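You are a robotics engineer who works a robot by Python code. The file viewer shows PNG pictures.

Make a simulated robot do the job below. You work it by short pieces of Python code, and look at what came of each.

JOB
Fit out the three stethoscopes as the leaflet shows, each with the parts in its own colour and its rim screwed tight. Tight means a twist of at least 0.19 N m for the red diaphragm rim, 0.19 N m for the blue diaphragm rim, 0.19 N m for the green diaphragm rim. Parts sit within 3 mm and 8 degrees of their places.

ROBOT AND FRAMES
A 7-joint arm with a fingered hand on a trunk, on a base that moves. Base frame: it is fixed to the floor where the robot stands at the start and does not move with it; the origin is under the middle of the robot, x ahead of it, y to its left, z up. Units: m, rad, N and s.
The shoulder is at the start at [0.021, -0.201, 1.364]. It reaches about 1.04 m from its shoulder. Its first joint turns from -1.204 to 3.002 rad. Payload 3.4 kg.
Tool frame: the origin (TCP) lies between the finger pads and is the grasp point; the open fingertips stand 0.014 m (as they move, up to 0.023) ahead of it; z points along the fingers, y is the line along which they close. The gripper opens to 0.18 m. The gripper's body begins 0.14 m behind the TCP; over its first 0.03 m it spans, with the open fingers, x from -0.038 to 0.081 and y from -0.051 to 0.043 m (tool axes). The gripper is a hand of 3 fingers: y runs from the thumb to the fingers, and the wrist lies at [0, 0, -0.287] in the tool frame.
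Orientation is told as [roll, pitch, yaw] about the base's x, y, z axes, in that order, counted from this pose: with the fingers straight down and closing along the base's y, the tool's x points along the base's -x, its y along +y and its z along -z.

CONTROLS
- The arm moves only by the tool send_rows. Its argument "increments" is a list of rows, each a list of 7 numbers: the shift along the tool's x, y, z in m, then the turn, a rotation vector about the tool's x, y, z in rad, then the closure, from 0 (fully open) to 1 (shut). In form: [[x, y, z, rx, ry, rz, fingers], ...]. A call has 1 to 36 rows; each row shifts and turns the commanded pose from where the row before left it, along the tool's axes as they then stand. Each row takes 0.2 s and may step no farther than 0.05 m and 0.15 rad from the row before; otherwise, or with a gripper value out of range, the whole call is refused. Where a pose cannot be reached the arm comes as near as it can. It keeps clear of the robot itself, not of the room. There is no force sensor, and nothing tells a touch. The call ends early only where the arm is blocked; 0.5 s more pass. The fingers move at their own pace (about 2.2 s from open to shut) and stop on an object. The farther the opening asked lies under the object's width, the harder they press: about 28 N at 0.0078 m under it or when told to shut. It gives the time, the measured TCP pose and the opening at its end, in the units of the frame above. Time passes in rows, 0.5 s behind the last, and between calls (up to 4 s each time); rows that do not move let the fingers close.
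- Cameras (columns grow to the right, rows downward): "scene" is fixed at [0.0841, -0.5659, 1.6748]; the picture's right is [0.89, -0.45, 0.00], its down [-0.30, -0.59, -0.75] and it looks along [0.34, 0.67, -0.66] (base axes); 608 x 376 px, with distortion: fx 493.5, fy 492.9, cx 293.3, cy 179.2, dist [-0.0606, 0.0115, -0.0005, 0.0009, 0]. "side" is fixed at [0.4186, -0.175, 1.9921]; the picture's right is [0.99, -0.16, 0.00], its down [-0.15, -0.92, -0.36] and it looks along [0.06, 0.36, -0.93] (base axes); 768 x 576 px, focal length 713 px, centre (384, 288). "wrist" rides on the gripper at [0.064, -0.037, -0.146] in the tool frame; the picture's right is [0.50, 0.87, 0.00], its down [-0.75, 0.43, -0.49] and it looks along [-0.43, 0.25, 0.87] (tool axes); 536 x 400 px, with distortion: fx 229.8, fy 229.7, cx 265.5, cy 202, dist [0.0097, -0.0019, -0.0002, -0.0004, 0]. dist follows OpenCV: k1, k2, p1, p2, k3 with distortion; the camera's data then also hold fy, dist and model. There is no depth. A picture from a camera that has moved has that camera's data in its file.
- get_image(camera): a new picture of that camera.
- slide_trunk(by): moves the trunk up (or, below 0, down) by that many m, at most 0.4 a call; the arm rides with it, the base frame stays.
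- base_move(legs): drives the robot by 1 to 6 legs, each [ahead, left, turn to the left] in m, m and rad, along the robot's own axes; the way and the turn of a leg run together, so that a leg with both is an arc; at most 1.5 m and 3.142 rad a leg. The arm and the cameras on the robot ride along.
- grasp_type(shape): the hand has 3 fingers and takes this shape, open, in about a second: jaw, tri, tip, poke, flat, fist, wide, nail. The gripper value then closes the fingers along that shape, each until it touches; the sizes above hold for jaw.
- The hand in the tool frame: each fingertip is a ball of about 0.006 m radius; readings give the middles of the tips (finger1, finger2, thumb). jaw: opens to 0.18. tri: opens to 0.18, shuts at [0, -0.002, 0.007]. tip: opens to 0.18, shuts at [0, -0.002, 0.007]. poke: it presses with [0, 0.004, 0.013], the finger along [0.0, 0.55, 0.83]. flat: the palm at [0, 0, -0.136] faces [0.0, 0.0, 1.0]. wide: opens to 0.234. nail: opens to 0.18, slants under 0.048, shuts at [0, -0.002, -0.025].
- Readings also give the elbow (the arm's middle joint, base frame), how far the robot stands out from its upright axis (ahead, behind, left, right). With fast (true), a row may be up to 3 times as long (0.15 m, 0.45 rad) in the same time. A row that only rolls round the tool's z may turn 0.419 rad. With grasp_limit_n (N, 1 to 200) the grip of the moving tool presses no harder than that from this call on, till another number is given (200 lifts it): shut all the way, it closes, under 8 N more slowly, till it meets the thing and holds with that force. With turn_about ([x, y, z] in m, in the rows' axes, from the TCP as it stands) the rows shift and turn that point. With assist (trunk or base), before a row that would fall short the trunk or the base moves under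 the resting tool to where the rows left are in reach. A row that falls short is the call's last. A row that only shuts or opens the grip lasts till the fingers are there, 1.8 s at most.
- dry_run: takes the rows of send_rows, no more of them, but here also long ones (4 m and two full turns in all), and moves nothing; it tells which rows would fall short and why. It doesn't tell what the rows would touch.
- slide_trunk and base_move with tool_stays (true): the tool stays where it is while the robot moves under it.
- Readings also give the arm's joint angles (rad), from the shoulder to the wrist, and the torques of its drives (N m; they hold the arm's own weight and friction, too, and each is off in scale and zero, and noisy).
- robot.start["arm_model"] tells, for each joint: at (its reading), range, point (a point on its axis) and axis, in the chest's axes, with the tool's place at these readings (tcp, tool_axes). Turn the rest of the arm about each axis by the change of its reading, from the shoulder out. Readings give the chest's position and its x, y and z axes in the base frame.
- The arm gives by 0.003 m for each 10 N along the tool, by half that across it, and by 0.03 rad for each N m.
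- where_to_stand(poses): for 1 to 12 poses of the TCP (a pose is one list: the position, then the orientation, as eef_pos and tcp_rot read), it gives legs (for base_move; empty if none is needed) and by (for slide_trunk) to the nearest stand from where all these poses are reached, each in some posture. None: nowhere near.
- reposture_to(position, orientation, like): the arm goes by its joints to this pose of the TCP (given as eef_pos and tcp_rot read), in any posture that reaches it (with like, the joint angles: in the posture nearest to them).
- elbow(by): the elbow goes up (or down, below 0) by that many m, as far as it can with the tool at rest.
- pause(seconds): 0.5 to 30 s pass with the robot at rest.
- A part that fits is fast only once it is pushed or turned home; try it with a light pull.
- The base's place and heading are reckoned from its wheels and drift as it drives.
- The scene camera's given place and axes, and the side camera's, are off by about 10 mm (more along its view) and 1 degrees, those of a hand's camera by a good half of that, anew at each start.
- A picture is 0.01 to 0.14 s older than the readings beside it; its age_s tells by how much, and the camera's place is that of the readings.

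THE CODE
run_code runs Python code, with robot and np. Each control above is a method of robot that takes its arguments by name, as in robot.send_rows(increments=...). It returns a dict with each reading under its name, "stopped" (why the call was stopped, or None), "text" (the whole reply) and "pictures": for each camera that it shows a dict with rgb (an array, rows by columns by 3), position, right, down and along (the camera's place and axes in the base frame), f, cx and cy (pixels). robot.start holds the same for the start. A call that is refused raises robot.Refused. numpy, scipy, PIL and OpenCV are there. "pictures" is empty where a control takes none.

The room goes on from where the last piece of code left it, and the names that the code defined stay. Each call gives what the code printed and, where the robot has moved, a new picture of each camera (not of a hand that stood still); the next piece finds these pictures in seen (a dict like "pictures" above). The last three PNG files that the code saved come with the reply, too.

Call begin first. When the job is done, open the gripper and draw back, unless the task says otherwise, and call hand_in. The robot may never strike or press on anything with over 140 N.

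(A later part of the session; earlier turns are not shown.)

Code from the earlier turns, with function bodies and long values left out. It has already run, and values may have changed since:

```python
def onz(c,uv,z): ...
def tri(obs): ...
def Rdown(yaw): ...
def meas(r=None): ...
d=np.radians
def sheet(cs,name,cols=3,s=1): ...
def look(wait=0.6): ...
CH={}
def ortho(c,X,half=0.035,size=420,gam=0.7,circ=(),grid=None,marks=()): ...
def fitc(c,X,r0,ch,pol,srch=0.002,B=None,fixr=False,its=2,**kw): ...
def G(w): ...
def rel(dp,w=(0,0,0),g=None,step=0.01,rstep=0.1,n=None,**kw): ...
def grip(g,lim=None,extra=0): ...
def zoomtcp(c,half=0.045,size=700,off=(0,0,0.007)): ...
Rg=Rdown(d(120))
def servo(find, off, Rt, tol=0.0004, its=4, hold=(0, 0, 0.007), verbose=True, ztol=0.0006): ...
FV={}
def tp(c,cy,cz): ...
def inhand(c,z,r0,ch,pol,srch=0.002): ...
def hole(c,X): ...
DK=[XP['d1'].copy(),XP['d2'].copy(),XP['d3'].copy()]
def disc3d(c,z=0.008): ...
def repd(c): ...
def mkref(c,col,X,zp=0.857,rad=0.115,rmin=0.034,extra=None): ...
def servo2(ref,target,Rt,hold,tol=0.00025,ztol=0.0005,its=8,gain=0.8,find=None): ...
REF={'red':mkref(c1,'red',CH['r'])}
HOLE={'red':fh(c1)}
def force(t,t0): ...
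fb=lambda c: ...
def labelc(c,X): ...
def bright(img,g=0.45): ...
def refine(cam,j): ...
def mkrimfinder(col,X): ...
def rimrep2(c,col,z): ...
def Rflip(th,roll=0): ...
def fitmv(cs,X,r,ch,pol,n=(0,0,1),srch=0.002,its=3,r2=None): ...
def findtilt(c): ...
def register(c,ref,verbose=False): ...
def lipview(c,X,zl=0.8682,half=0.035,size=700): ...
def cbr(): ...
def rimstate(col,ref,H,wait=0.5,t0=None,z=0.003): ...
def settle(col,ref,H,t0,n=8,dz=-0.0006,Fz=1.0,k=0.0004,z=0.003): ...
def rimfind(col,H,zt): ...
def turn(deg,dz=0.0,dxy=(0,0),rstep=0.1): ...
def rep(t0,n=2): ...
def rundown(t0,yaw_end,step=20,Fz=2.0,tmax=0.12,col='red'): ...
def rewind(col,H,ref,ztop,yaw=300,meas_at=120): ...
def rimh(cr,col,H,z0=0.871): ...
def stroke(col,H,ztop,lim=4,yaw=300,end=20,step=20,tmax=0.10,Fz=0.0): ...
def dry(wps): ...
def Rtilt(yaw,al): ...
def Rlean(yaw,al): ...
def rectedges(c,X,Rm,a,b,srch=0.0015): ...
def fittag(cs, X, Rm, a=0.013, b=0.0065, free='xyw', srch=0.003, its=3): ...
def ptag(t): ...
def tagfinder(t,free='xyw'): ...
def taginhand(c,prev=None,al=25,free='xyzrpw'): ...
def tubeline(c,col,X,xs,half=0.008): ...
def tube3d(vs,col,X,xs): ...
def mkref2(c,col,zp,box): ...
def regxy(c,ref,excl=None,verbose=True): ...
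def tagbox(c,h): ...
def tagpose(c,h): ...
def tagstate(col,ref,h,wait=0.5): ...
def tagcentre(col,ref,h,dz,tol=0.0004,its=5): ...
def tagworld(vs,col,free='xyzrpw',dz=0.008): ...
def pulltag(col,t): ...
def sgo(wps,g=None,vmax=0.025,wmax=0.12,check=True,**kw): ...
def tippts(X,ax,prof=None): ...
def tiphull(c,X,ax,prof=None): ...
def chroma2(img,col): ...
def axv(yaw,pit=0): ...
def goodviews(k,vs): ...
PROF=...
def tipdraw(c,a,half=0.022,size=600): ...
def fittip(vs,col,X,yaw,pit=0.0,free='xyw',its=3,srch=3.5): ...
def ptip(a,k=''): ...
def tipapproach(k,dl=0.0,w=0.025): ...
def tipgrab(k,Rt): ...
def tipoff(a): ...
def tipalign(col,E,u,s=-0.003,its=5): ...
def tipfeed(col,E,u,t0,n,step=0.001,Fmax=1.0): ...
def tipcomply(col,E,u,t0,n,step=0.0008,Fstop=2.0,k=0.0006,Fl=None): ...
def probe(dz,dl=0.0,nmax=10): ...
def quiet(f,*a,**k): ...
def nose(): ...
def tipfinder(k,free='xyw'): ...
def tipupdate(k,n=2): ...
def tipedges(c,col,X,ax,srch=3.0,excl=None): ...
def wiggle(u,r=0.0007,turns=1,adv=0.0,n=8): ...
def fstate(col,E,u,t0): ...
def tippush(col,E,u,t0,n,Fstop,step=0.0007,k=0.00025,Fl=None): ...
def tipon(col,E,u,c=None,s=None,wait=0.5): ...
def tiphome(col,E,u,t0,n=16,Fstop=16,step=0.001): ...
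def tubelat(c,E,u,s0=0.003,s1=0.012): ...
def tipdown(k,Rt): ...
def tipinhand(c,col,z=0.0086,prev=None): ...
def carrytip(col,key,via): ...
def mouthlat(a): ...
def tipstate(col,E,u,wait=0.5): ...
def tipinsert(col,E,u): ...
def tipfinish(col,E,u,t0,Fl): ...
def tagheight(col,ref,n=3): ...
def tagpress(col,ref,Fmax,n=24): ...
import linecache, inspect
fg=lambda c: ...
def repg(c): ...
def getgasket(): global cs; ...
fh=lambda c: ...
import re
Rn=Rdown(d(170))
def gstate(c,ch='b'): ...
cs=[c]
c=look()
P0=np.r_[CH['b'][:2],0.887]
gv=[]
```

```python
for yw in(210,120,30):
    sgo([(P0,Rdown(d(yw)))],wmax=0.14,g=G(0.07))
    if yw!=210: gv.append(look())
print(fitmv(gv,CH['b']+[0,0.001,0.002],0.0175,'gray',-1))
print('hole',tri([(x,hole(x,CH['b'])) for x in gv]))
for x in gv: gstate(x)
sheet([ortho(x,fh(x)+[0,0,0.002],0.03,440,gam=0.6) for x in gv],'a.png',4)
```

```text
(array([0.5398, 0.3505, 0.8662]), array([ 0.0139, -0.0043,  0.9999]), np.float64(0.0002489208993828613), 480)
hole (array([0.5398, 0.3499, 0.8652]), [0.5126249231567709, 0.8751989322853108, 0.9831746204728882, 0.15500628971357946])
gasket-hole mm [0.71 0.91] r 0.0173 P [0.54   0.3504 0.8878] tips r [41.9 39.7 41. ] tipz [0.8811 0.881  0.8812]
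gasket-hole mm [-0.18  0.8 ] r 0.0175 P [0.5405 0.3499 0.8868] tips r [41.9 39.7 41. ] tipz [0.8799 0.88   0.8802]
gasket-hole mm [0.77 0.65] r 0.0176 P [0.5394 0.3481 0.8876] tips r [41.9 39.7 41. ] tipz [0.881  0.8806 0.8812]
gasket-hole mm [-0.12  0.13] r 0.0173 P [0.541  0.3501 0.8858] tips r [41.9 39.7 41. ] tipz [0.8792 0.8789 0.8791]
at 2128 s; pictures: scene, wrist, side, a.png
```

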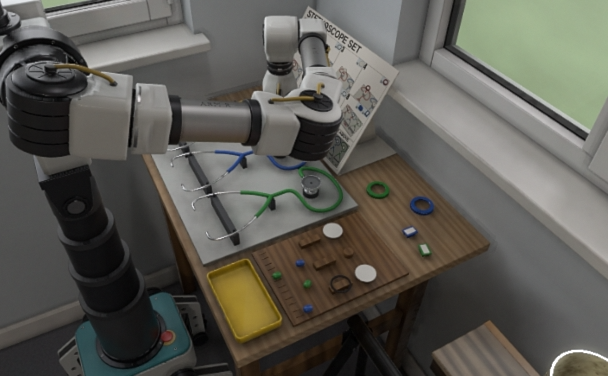

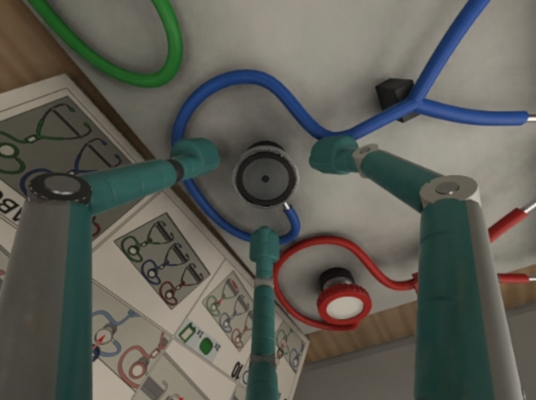

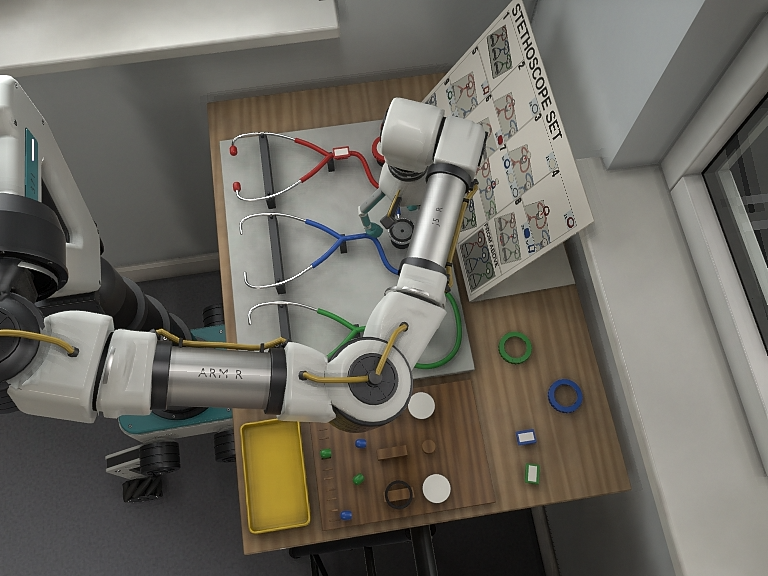

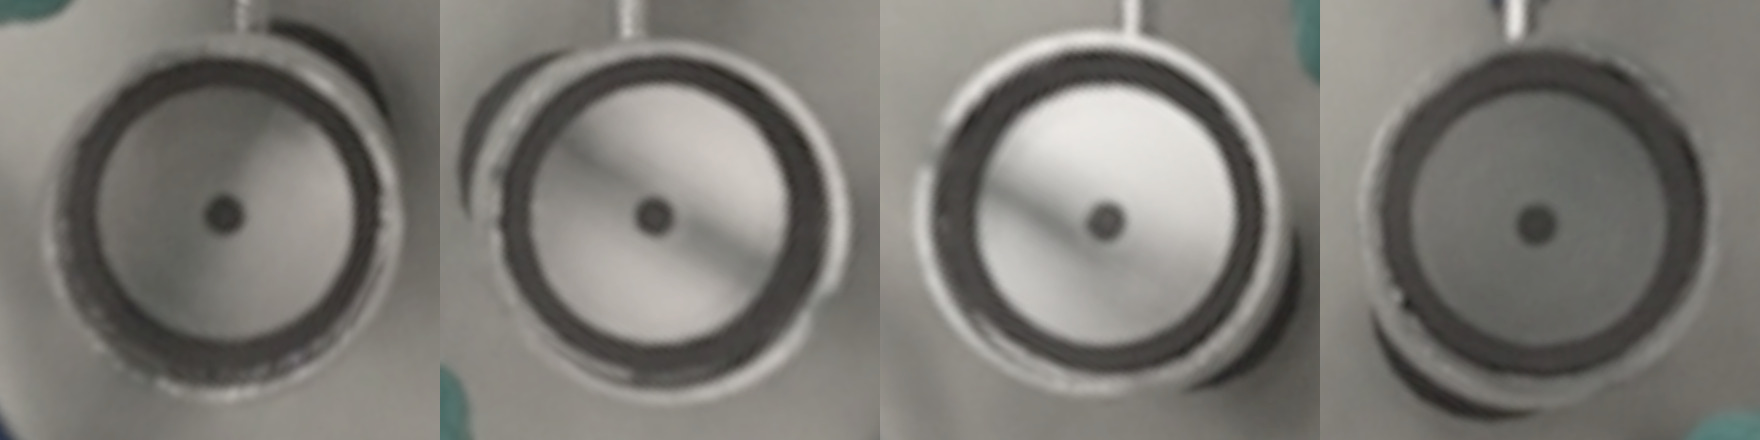

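```python
sgo([(np.r_[CH['b'][:2],0.885],Rg)],wmax=0.14,g=G(0.06))
c,e=servo2(None,[0,0,0.0185],Rg,(0,0,0),tol=0.001,ztol=0.001,its=3,gain=0.6,find=fh)
c1=look();C1={'blue':c1};REF['blue']=mkref(c1,'blue',CH['b']);HOLE['blue']=fh(c1);print(HOLE,len(REF['blue']['P']),c1['P'])
cc=register(gv[2],REF['blue'],True);print(fh(cc))
di=0;Rd=Rdown(d(90))
sgo([(np.r_[CH['b'][:2],0.93],Rg),(np.r_[DK[di][:2],0.93],Rd),(DK[di]+[0,0,0.022],Rd)],g=G(0.053),vmax=0.04)
fd=lambda c:fitc(c,DK[di],0.0217,'b',-1)[0]
c,X,e=servo(fd,[0,0,0.010],Rd,its=2)
sheet([zoomtcp(c,size=600),ortho(c,DK[di],0.07,600,circ=(0.0217,),grid=0.01)],'a.png',2)
```

```text
servo err mm [-0.13 -1.66  1.1 ] rot [0.0036 0.0023 0.0005]
servo err mm [-0.41 -1.05 -0.61] rot [ 0.0041  0.0035 -0.0006]
servo err mm [-0.17 -0.54 -0.17] rot [0.0035 0.0033 0.0002]
{'red': array([0.5418, 0.5173, 0.8656]), 'blue': array([0.5399, 0.3492, 0.8656])} 3929 [0.5404 0.3492 0.8842]
 reg [ 0.39 -0.03 -0.6   2.14  0.01 -0.  ] 3806 0.18
[0.5399 0.3492 0.8656]
servo [0.5179 0.047  0.8406] err mm [-0.53 -0.22 -5.56] rot [-0.0021  0.0027 -0.003 ]
servo [0.5184 0.0467 0.8406] err mm [ 0.32  0.03 -0.21] rot [-0.0027  0.0005  0.0067]
at 2142 s; pictures: scene, wrist, side, a.png
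```

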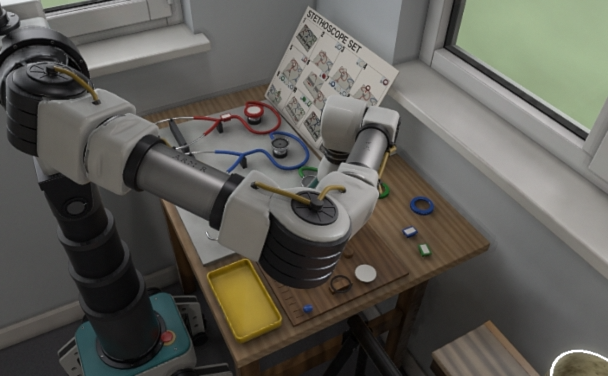

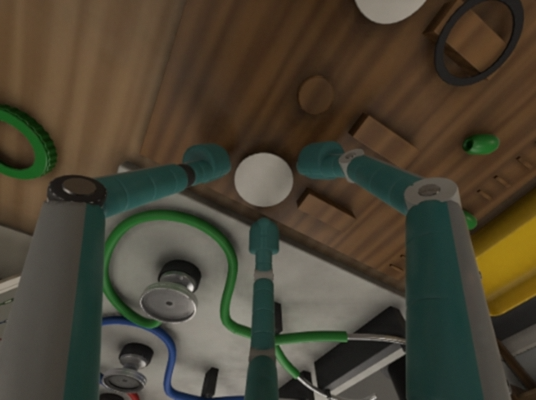

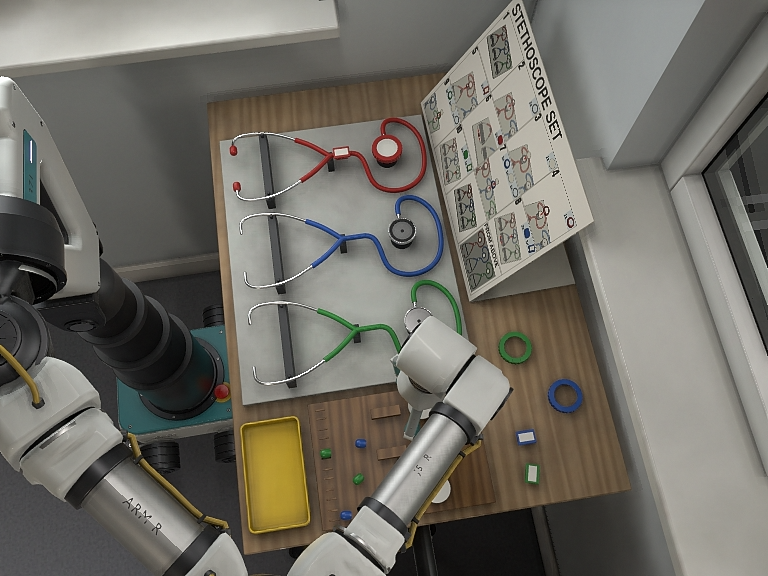

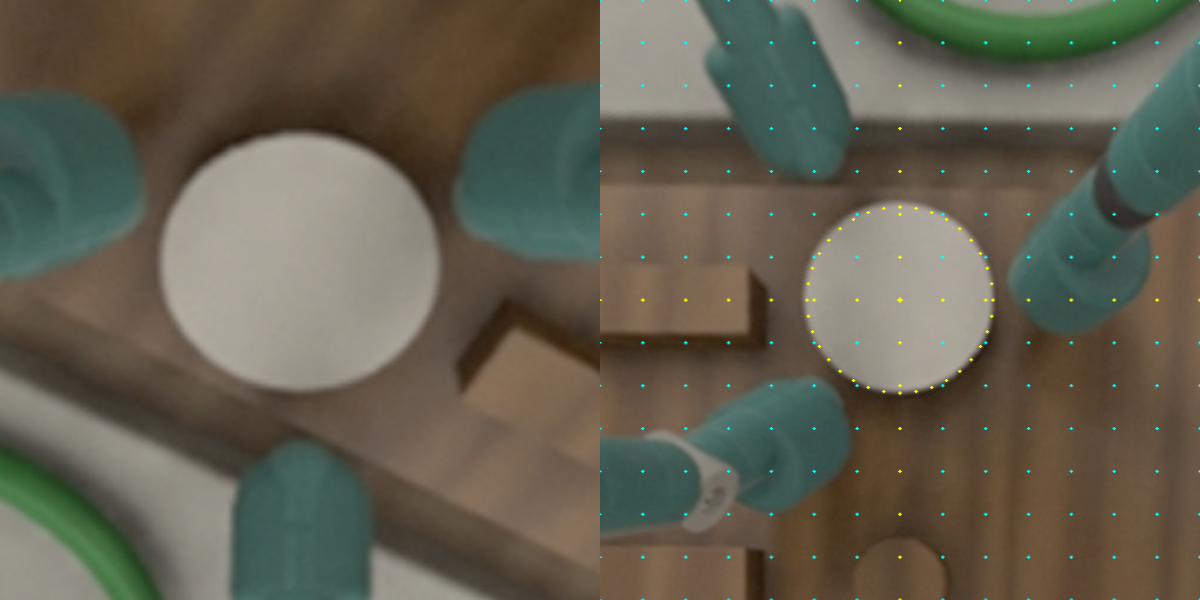

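```python
def getdisc():
    global cs
    c,X,e=servo(fd,[0,0,0.010],Rd,its=1)
    rel([e[0],e[1],e[2]-0.0085],step=0.004)
    c,e=servo2(None,[0,0,0.0011],Rd,(0,0,0.007),tol=0.0007,ztol=0.0003,its=8,gain=0.7,find=fd)
    cs=[];repd(c)
    if abs(e[2])>0.0005: print('not level yet');return
    r=grip(1.0,lim=1,extra=2);repd(look())
    rel([0,0,0.003],step=0.0015)
    for w in(0.5,3): repd(look(w))
    sheet([zoomtcp(c,size=400) for c in cs],'a.png',4)
getdisc()
```

```text
servo [0.5184 0.0466 0.8406] err mm [ 0.36  0.01 -0.27] rot [-0.0027  0.0005  0.0066]
servo err mm [-0.4  -0.61 -0.47] rot [-0.0029  0.0003  0.0075]
servo err mm [ 0.28 -0.24  0.09] rot [-0.0019 -0.0007  0.0058]
[0.5189 0.0456 0.8419] tool [ 0.0008 -0.0006  0.0067] [ 0.02   -0.0151 -0.9997] 3e-05 0.0534 [0.5183 0.0464 0.8486] (array([ 0.0002, -0.0003,  0.0081]), np.float64(0.02201), np.float64(0.0001), 120)
[0.5181 0.0458 0.8421] tool [0.0006 0.0003 0.0065] [ 0.012  -0.0113 -0.9999] 1e-05 0.0416 [0.5184 0.0464 0.8486] (array([-0.0001,  0.0007,  0.0081]), np.float64(0.02202), np.float64(5e-05), 92)
[0.5173 0.0462 0.8451] tool [0.0006 0.0002 0.0067] [ 0.0077 -0.007  -0.9999] 1e-05 0.0416 [0.5175 0.0468 0.8519] (array([0.    , 0.0006, 0.0081]), np.float64(0.02195), np.float64(2e-05), 91)
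[0.5173 0.0462 0.8449] tool [0.0006 0.0003 0.0069] [ 0.009  -0.0071 -0.9999] 1e-05 0.0416 [0.5175 0.0467 0.8518] (array([0.    , 0.0006, 0.0081]), np.float64(0.02194), np.float64(2e-05), 91)
at 2151 s; pictures: scene, wrist, side, a.png
```

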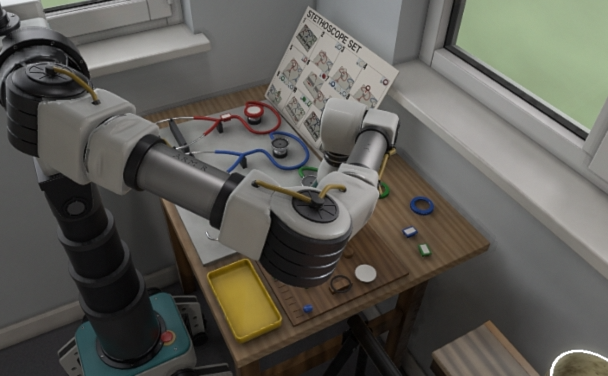

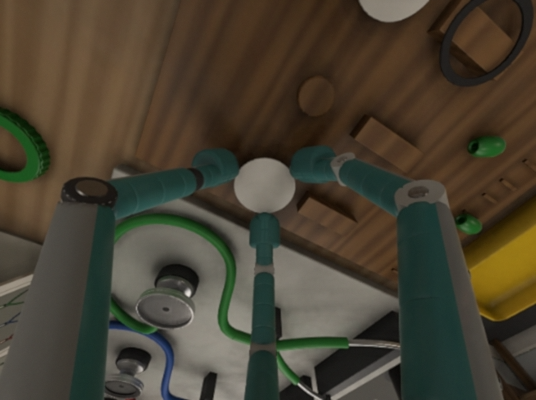

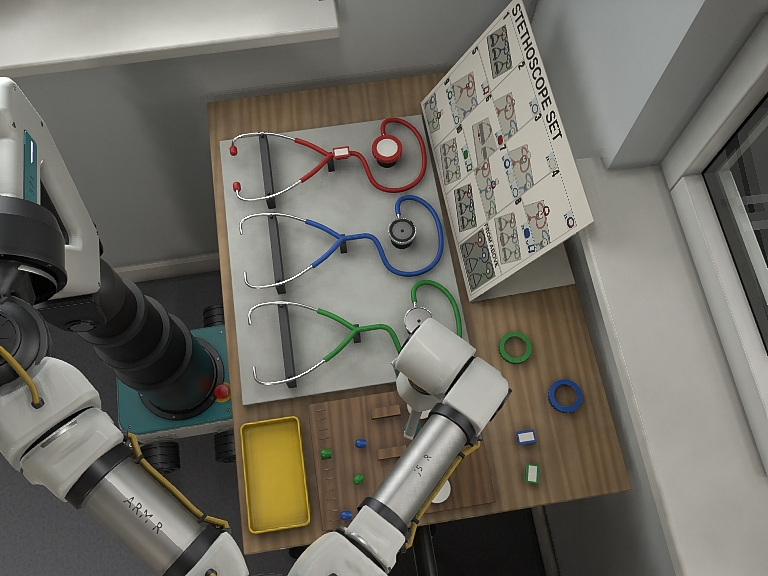

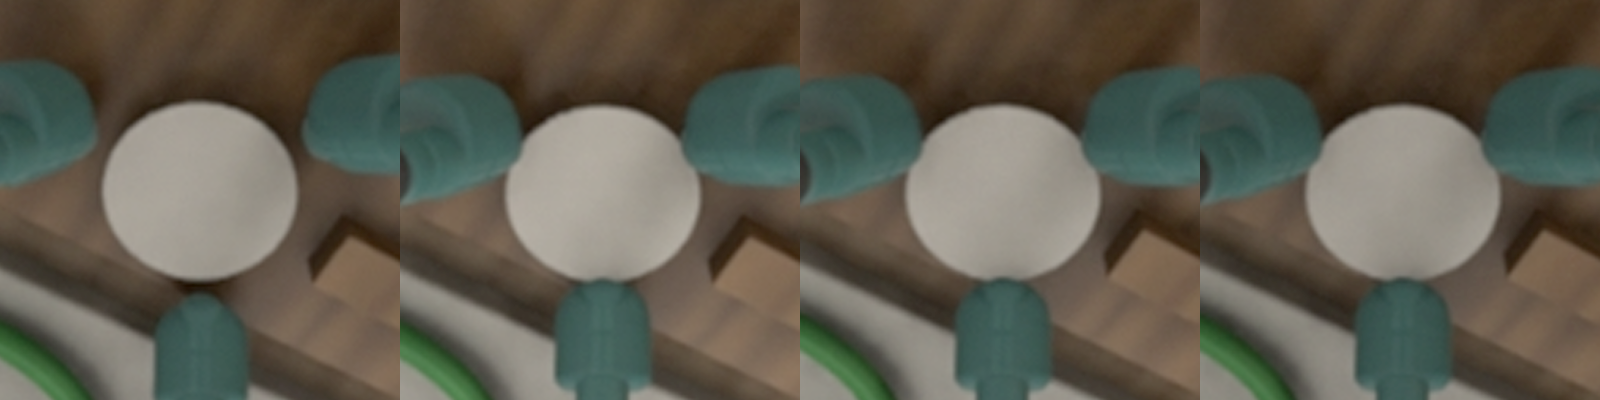

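```python
p,R=meas()
sgo([(np.r_[p[:2],0.92],Rd),(np.r_[CH['b'][:2],0.92],Rg),(np.r_[CH['b'][:2],0.891],Rg)],vmax=0.025)
c=look();ih=inhand(c,0.0076,0.0217,'b',-1);print(ih,disc3d(c)[1])
c,e=servo2(REF['blue'],HOLE['blue']+[0,0,0.0103],Rg,ih[0],tol=0.00025,ztol=0.0007,its=12,gain=0.6)
print(c['P'],inhand(c,0.0076,0.0217,'b',-1))
sheet([zoomtcp(c,0.035,size=600),ortho(c,HOLE['blue']+[0,0,0.004],0.04,600,circ=(0.022,0.0243))],'a.png',2)
```

```text
(array([0.0004, 0.0004, 0.0076]), np.float64(0.02174), np.float64(9e-05), 73) [0.0221 0.0087 0.9997]
 reg [ 1.46  0.68  0.84 -2.45  0.01 -0.  ] 3578 0.25
servo err mm [ 0.37 -1.61 -8.83] rot [ 0.0019 -0.0026  0.0035]
 reg [ 1.08 -1.06  0.57 -0.17 -0.   -0.  ] 3737 0.15
servo err mm [ 0.53  0.23 -0.87] rot [ 0.001  -0.0025  0.0019]
 reg [ 0.93 -0.34  1.08 -0.84 -0.01  0.  ] 3759 0.18
servo err mm [-0.04 -0.24 -0.83] rot [ 0.0015 -0.0027  0.0022]
 reg [ 0.48 -0.65 -0.09 -0.09 -0.01  0.  ] 3770 0.17
servo err mm [-0.13  0.18  0.25] rot [ 0.0018 -0.0025  0.0021]
[0.5402 0.3496 0.8832] (array([0.0005, 0.0003, 0.0076]), np.float64(0.02186), np.float64(8e-05), 73)
at 2162 s; pictures: scene, wrist, side, a.png
```

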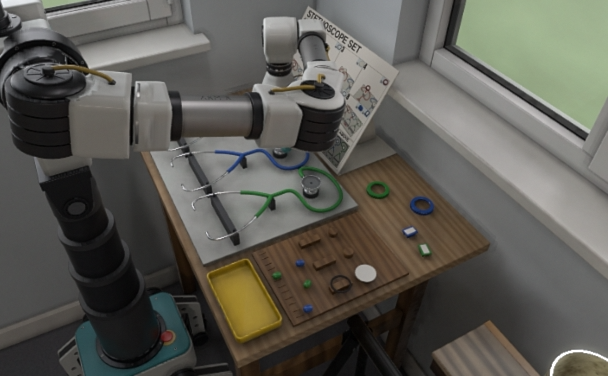

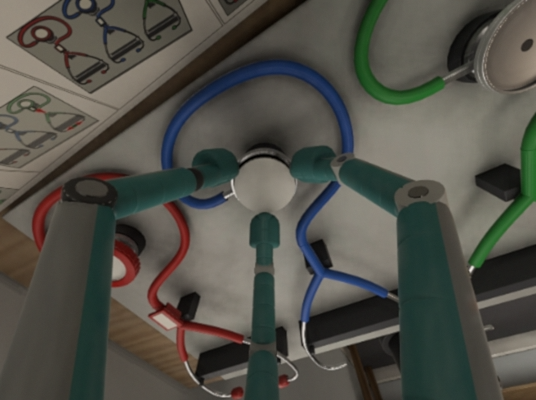

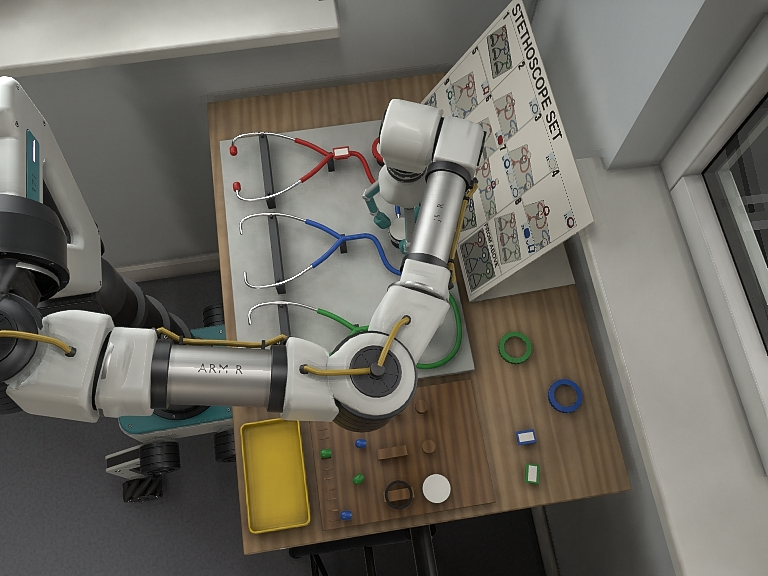

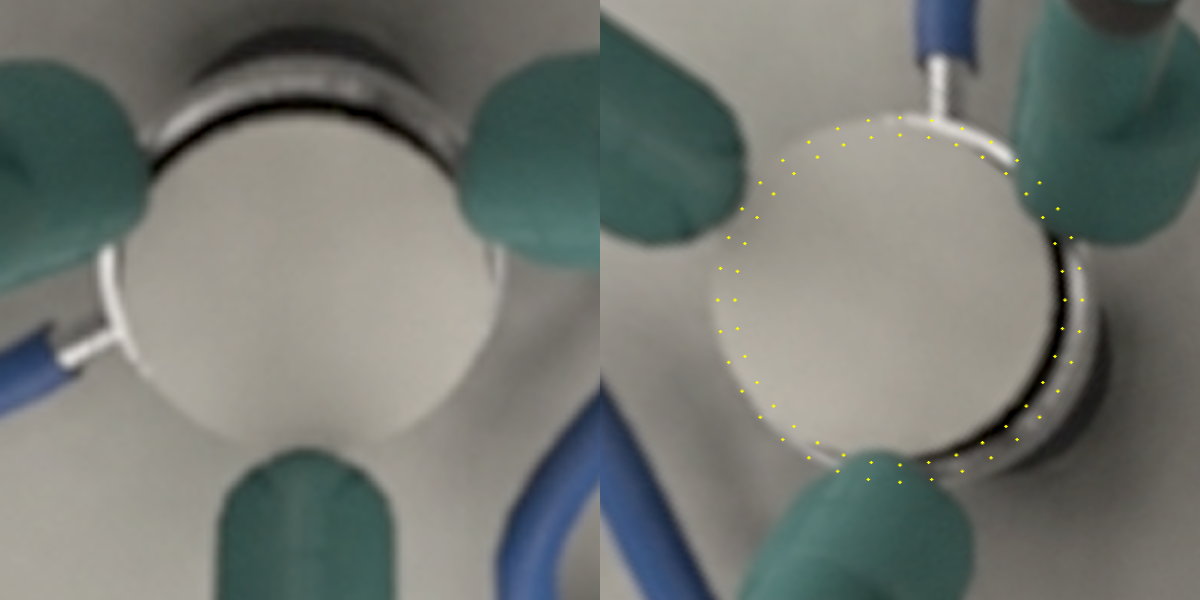

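```python
grip(G(0.06));c2=look()
rel([0,0,0.005],step=0.003)
P0=np.r_[CH['b'][:2],0.887];dv=[]
for yw in(30,120,210,300):
    sgo([(P0,Rdown(d(yw)))],wmax=0.14,g=G(0.07));dv.append(look())
sheet([ortho(x,np.r_[CH['b'][:2],0.8682],0.03,440,gam=0.9) for x in dv]+[ortho(x,np.r_[CH['b'][:2],0.8682],0.03,440,gam=0.9) for x in (gv[3],gv[2],gv[0],gv[1])],'a.png',4)
```

```text
at 2182 s; pictures: scene, wrist, side, a.png
```

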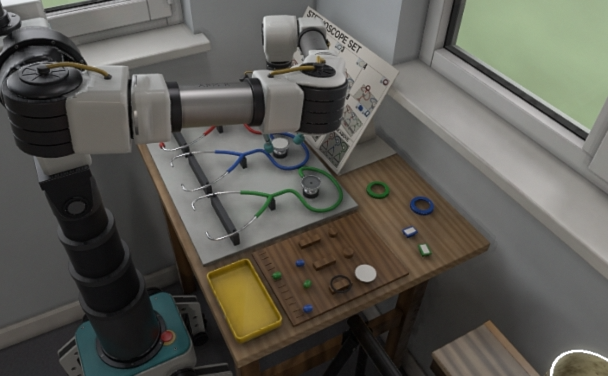

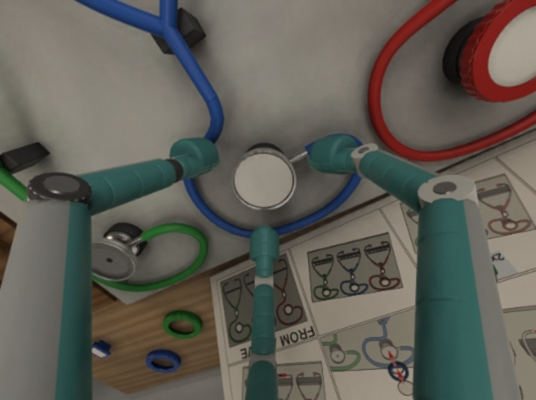

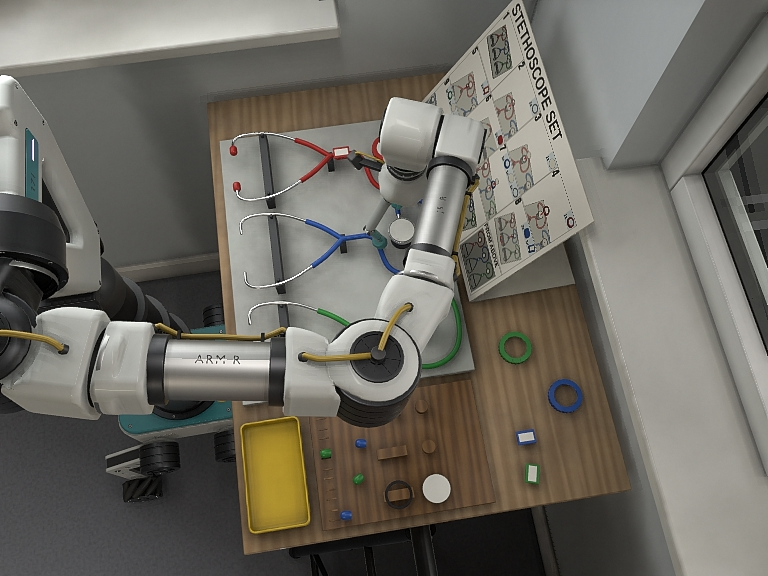

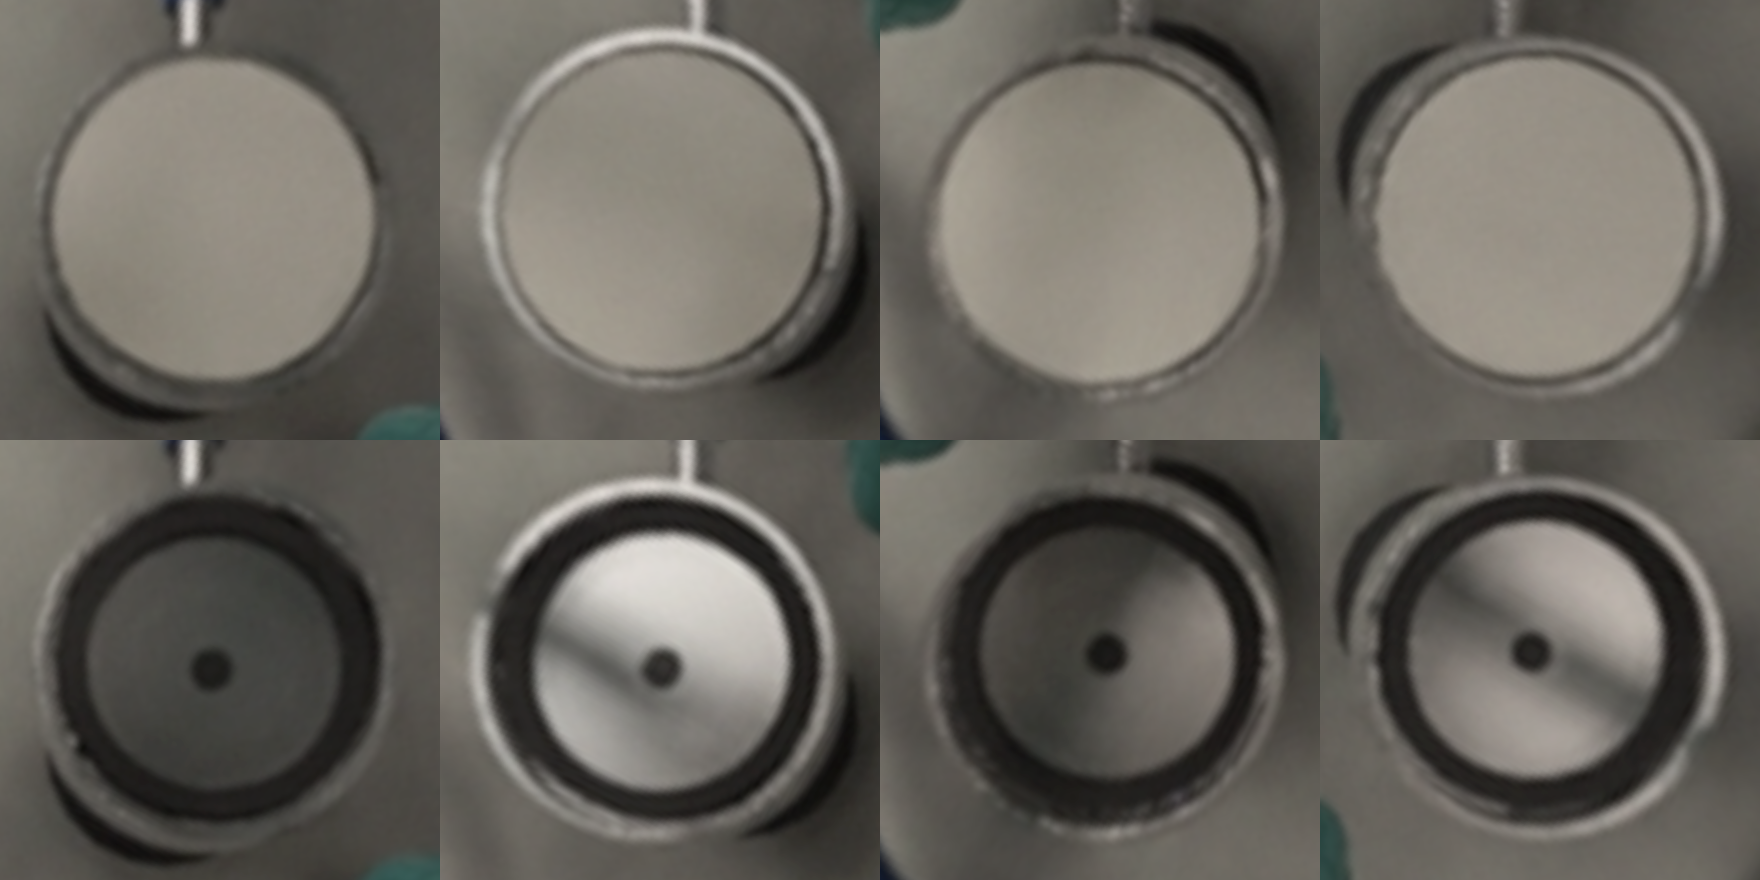

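```python
print(fitmv(dv,np.r_[CH['b'][:2],0.8682],0.0218,'gray',-1,srch=0.001))
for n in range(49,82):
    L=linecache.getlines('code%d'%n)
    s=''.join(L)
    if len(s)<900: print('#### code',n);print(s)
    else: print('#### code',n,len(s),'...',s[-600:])
```

```text
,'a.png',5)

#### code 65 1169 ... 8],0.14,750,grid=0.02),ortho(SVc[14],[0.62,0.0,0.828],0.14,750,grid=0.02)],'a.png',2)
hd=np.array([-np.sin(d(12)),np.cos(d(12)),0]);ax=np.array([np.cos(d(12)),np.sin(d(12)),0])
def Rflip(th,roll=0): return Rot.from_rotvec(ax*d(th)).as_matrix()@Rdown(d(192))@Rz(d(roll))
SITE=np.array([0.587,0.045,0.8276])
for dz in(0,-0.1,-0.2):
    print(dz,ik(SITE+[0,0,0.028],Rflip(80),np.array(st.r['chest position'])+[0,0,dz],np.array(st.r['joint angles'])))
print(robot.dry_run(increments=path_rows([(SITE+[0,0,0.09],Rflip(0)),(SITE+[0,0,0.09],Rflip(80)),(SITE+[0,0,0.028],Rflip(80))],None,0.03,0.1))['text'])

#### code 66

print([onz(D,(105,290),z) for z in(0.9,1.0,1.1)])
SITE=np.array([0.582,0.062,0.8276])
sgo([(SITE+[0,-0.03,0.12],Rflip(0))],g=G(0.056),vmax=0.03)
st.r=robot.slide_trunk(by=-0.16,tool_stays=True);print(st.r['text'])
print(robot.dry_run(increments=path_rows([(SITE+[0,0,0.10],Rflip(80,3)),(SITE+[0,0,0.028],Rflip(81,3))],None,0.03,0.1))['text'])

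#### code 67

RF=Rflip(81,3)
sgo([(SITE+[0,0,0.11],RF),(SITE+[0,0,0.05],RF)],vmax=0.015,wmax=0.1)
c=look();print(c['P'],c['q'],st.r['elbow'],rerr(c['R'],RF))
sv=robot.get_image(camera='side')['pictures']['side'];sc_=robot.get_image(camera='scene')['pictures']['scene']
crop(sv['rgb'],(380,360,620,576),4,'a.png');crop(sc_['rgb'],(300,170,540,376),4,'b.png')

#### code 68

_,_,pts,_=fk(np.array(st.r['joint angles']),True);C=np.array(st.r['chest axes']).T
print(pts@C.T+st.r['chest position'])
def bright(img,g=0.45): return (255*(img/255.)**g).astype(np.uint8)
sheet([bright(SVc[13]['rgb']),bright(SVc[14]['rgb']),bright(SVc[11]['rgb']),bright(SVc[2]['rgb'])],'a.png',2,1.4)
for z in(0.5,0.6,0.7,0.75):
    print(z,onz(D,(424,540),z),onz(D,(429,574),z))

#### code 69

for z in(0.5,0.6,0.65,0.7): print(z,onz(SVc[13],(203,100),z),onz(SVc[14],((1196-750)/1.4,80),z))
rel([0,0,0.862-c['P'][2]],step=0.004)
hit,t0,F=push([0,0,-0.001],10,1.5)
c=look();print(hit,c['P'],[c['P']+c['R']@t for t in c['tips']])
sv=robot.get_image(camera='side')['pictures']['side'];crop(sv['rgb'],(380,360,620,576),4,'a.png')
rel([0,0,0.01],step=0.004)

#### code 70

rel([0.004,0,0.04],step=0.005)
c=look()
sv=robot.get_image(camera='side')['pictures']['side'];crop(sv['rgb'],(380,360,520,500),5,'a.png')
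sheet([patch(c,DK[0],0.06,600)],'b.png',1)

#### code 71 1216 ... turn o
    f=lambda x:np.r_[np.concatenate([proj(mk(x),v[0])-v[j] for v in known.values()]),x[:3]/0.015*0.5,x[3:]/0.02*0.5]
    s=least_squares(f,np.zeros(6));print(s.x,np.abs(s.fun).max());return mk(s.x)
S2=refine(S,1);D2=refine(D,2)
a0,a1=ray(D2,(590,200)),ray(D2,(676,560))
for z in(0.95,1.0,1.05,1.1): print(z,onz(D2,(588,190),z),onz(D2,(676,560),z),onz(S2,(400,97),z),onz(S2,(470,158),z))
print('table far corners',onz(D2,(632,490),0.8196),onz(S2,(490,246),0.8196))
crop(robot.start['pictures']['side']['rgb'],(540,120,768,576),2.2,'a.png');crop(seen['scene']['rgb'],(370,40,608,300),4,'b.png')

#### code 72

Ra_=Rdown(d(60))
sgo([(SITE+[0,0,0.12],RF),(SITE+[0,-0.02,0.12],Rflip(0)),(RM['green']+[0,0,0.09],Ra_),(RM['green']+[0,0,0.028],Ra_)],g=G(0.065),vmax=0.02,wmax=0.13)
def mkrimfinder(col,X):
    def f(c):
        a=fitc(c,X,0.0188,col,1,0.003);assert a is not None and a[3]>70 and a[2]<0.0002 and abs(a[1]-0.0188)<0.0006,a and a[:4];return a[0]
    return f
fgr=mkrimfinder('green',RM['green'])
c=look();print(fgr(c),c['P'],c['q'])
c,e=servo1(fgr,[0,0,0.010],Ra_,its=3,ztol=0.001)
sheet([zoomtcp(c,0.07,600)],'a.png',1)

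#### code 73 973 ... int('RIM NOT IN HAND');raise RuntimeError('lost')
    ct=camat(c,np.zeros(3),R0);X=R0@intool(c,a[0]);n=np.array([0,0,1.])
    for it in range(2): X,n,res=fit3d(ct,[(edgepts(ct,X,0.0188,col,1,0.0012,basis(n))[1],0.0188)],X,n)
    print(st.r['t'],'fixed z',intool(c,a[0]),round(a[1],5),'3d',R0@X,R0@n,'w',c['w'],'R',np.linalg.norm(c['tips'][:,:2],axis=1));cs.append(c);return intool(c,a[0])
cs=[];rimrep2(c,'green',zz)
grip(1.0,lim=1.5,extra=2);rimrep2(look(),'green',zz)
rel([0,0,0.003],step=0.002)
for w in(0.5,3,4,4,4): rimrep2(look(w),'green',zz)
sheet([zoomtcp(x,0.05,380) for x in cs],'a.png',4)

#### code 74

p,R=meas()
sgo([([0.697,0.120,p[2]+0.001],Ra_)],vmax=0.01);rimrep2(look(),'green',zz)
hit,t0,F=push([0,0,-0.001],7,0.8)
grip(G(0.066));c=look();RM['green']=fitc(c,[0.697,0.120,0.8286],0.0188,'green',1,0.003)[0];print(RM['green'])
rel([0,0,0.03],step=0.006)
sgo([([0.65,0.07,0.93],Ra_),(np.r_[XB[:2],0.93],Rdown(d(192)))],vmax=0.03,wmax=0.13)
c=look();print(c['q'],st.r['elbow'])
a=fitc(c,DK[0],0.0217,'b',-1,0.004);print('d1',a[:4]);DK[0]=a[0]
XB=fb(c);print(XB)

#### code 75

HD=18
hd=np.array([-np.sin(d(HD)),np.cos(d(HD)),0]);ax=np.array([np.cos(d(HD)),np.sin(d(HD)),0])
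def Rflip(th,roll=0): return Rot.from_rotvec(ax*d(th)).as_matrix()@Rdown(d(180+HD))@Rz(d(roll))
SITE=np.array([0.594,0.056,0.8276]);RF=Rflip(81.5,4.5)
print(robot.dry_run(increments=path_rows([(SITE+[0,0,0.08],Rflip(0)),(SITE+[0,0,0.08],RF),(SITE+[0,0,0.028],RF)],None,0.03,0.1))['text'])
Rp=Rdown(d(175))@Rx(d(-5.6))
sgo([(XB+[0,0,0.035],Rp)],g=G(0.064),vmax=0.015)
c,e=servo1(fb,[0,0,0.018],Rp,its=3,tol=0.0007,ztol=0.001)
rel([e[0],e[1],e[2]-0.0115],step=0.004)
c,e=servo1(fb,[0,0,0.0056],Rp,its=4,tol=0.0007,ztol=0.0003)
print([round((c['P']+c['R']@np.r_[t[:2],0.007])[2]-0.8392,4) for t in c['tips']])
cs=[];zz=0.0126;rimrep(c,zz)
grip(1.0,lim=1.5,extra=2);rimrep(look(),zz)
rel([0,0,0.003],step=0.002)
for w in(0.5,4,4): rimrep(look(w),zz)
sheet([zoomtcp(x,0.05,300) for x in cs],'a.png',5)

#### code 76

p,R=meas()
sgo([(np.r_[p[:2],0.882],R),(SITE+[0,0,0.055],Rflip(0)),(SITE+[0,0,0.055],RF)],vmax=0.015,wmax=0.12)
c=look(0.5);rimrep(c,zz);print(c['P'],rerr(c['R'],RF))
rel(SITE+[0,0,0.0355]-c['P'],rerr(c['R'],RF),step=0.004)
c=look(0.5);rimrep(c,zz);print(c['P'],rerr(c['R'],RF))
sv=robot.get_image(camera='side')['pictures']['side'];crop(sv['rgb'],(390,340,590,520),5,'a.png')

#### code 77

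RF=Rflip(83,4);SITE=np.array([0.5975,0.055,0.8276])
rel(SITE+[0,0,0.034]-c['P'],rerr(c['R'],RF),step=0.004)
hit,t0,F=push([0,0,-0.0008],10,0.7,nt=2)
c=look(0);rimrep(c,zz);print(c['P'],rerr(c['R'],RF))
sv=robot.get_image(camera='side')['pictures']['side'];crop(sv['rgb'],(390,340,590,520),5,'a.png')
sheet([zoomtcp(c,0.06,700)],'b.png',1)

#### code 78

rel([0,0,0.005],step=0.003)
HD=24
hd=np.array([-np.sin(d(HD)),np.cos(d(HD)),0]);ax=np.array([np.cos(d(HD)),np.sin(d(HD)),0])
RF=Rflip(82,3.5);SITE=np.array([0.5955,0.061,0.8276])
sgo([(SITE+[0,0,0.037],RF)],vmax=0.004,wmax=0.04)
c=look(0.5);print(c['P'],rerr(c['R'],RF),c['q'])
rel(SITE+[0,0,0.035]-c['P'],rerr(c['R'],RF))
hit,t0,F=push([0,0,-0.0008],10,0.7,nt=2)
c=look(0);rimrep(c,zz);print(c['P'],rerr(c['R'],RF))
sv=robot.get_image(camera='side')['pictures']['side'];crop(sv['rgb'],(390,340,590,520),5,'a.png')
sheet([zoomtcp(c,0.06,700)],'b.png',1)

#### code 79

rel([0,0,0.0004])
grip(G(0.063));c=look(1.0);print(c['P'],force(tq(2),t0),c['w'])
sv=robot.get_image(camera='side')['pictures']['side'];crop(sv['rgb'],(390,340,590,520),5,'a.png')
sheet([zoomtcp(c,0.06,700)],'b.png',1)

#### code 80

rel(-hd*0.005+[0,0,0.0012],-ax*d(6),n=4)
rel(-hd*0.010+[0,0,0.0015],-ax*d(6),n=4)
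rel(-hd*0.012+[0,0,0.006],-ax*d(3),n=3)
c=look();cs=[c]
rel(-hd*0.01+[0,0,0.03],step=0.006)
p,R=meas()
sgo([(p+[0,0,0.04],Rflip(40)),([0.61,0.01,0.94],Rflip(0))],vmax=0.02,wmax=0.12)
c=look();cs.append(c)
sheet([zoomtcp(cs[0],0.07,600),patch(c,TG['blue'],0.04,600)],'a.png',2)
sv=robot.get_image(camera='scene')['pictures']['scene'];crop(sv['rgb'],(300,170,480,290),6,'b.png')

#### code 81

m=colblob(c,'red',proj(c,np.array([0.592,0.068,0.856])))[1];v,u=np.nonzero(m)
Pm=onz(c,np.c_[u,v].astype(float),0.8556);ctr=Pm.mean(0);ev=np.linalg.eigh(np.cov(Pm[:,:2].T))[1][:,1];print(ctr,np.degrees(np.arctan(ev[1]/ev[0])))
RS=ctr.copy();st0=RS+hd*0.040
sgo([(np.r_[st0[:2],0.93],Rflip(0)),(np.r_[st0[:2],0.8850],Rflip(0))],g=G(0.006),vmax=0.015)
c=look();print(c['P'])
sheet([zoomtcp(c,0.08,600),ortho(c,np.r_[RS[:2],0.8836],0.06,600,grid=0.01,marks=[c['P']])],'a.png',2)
at 2182 s; pictures: none, as the robot has not moved
```

```python
print(fitmv(dv,np.r_[CH['b'][:2],0.8682],0.0218,'gray',-1,srch=0.001))
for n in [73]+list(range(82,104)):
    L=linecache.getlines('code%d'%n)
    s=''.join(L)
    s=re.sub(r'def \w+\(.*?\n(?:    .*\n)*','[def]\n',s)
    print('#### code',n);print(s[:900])
```

```text
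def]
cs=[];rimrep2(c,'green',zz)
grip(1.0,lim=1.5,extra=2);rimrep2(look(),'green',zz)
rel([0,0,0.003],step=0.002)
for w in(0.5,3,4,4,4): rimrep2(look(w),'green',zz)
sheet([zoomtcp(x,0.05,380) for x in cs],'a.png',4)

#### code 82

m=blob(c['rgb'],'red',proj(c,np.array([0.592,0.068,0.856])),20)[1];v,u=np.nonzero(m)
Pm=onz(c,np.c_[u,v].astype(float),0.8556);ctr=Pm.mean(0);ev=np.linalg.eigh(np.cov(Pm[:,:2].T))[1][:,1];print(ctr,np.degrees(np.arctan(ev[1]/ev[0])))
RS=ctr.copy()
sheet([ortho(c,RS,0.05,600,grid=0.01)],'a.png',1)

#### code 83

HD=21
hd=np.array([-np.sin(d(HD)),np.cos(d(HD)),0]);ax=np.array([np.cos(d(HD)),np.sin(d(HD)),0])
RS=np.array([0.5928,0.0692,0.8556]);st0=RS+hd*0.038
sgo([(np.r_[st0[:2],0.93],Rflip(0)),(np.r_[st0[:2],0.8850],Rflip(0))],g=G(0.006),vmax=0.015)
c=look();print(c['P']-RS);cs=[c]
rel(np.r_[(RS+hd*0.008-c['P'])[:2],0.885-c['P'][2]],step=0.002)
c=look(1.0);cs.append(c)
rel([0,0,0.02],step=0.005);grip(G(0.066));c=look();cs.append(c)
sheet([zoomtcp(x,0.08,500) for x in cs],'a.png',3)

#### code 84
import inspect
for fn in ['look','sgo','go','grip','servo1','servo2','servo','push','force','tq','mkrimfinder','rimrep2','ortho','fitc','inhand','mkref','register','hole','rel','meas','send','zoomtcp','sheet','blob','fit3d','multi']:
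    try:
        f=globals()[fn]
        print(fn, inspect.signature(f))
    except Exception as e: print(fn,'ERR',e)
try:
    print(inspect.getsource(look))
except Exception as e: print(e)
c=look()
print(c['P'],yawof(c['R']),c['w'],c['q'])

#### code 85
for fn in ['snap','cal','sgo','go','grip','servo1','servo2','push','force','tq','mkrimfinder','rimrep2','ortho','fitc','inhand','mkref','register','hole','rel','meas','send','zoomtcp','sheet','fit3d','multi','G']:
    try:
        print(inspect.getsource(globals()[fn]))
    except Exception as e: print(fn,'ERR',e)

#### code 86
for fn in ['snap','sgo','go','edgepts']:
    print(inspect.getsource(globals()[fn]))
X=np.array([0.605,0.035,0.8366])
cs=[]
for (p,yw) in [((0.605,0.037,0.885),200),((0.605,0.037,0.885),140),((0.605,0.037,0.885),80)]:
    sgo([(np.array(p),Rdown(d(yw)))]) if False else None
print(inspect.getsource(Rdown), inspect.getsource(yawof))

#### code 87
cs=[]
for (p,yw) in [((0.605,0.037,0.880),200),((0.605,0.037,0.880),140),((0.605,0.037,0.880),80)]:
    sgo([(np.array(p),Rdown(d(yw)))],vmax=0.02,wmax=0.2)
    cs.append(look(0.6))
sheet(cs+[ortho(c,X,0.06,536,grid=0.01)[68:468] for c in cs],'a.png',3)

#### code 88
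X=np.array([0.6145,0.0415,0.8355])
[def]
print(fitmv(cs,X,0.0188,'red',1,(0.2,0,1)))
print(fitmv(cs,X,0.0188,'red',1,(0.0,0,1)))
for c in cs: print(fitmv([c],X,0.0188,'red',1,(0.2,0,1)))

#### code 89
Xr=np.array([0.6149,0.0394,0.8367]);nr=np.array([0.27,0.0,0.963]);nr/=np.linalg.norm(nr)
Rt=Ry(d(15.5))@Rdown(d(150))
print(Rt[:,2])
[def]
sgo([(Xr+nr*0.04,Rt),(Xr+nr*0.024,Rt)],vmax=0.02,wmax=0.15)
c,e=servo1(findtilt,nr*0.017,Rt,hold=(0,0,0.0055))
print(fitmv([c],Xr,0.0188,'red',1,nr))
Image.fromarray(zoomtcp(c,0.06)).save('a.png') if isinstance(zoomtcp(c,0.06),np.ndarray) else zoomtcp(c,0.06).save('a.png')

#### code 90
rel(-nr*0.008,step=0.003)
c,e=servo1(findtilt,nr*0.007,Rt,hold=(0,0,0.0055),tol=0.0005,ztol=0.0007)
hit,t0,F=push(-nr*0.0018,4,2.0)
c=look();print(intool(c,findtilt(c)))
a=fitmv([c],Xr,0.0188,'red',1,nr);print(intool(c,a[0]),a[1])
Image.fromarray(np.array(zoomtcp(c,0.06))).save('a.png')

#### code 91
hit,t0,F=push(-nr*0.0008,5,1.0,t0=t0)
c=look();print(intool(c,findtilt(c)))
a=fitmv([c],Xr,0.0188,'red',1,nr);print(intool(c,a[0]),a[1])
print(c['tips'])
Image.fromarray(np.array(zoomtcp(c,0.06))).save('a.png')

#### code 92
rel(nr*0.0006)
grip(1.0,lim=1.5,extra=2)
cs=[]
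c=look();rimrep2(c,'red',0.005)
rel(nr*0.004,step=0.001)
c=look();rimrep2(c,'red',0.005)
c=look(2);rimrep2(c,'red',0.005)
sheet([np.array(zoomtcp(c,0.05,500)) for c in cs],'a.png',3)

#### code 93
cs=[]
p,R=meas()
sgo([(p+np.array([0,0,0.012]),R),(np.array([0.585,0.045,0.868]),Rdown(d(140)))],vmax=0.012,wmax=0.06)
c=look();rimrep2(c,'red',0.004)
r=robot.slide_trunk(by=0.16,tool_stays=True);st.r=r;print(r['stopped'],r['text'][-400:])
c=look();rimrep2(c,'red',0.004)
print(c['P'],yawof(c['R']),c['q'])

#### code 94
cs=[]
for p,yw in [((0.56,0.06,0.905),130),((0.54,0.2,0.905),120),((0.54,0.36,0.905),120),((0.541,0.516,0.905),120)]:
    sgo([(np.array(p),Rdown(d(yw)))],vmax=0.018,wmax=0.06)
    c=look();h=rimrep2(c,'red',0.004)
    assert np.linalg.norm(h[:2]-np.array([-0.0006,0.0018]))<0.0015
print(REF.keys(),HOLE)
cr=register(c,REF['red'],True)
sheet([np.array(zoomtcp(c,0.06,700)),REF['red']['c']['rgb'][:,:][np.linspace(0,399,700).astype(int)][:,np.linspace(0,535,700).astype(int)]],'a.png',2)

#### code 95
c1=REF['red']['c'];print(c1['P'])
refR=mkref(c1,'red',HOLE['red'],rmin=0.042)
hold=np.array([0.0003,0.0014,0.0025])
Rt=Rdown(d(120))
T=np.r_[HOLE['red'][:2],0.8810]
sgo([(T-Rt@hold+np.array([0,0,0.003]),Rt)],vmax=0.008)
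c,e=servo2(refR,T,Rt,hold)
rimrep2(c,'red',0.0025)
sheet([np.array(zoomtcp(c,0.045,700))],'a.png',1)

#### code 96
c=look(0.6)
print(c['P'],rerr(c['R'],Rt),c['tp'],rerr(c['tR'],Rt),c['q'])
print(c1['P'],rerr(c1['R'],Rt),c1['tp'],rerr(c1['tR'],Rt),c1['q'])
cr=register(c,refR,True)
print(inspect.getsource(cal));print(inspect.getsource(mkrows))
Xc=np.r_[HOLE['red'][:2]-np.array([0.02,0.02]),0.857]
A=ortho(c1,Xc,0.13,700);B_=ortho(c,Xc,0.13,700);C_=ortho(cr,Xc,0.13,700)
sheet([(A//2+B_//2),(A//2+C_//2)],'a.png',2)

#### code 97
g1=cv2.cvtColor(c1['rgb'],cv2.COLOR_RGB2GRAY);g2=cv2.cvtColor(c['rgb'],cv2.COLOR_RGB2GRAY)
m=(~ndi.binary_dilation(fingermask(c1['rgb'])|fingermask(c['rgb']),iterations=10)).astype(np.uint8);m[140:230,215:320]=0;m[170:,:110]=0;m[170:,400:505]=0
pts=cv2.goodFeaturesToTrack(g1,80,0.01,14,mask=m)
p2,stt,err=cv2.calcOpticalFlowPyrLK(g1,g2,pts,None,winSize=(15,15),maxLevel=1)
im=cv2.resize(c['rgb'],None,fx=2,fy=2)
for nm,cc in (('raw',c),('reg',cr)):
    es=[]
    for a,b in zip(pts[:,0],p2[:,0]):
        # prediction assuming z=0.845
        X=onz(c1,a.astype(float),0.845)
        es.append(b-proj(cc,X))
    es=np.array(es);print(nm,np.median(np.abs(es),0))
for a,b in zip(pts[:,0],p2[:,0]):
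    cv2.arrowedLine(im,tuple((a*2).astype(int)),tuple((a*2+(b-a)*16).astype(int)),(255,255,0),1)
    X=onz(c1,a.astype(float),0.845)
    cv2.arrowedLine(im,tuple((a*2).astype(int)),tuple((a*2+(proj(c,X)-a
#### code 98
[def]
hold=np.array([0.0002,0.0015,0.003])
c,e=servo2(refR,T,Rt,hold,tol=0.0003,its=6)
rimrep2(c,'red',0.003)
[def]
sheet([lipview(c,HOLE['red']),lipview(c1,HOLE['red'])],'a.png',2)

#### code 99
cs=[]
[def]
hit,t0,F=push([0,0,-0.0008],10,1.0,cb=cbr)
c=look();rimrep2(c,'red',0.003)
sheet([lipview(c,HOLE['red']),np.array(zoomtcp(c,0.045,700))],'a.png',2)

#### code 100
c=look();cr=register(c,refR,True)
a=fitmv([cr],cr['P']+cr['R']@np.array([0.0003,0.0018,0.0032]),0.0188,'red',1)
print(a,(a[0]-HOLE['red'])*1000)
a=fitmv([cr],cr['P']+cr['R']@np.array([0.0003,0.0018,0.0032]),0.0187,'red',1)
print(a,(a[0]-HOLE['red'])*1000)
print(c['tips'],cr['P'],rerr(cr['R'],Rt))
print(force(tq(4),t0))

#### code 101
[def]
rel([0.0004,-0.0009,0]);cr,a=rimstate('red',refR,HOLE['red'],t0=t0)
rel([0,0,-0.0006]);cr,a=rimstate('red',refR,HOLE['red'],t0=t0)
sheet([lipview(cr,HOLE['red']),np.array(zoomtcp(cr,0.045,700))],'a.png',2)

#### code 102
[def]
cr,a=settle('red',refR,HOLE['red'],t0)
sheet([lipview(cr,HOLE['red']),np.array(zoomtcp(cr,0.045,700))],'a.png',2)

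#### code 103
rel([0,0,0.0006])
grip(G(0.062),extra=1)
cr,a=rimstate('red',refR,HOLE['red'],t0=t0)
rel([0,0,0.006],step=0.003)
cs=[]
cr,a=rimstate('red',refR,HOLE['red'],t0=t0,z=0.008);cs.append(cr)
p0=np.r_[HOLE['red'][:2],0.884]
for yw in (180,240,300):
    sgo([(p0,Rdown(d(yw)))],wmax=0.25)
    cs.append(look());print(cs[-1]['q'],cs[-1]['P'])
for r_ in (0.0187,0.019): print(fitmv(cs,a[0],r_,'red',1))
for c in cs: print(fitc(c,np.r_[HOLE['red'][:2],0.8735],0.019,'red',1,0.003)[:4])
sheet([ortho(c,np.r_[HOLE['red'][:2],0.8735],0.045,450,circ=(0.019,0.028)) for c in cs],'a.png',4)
at 2182 s; pictures: none, as the robot has not moved
```

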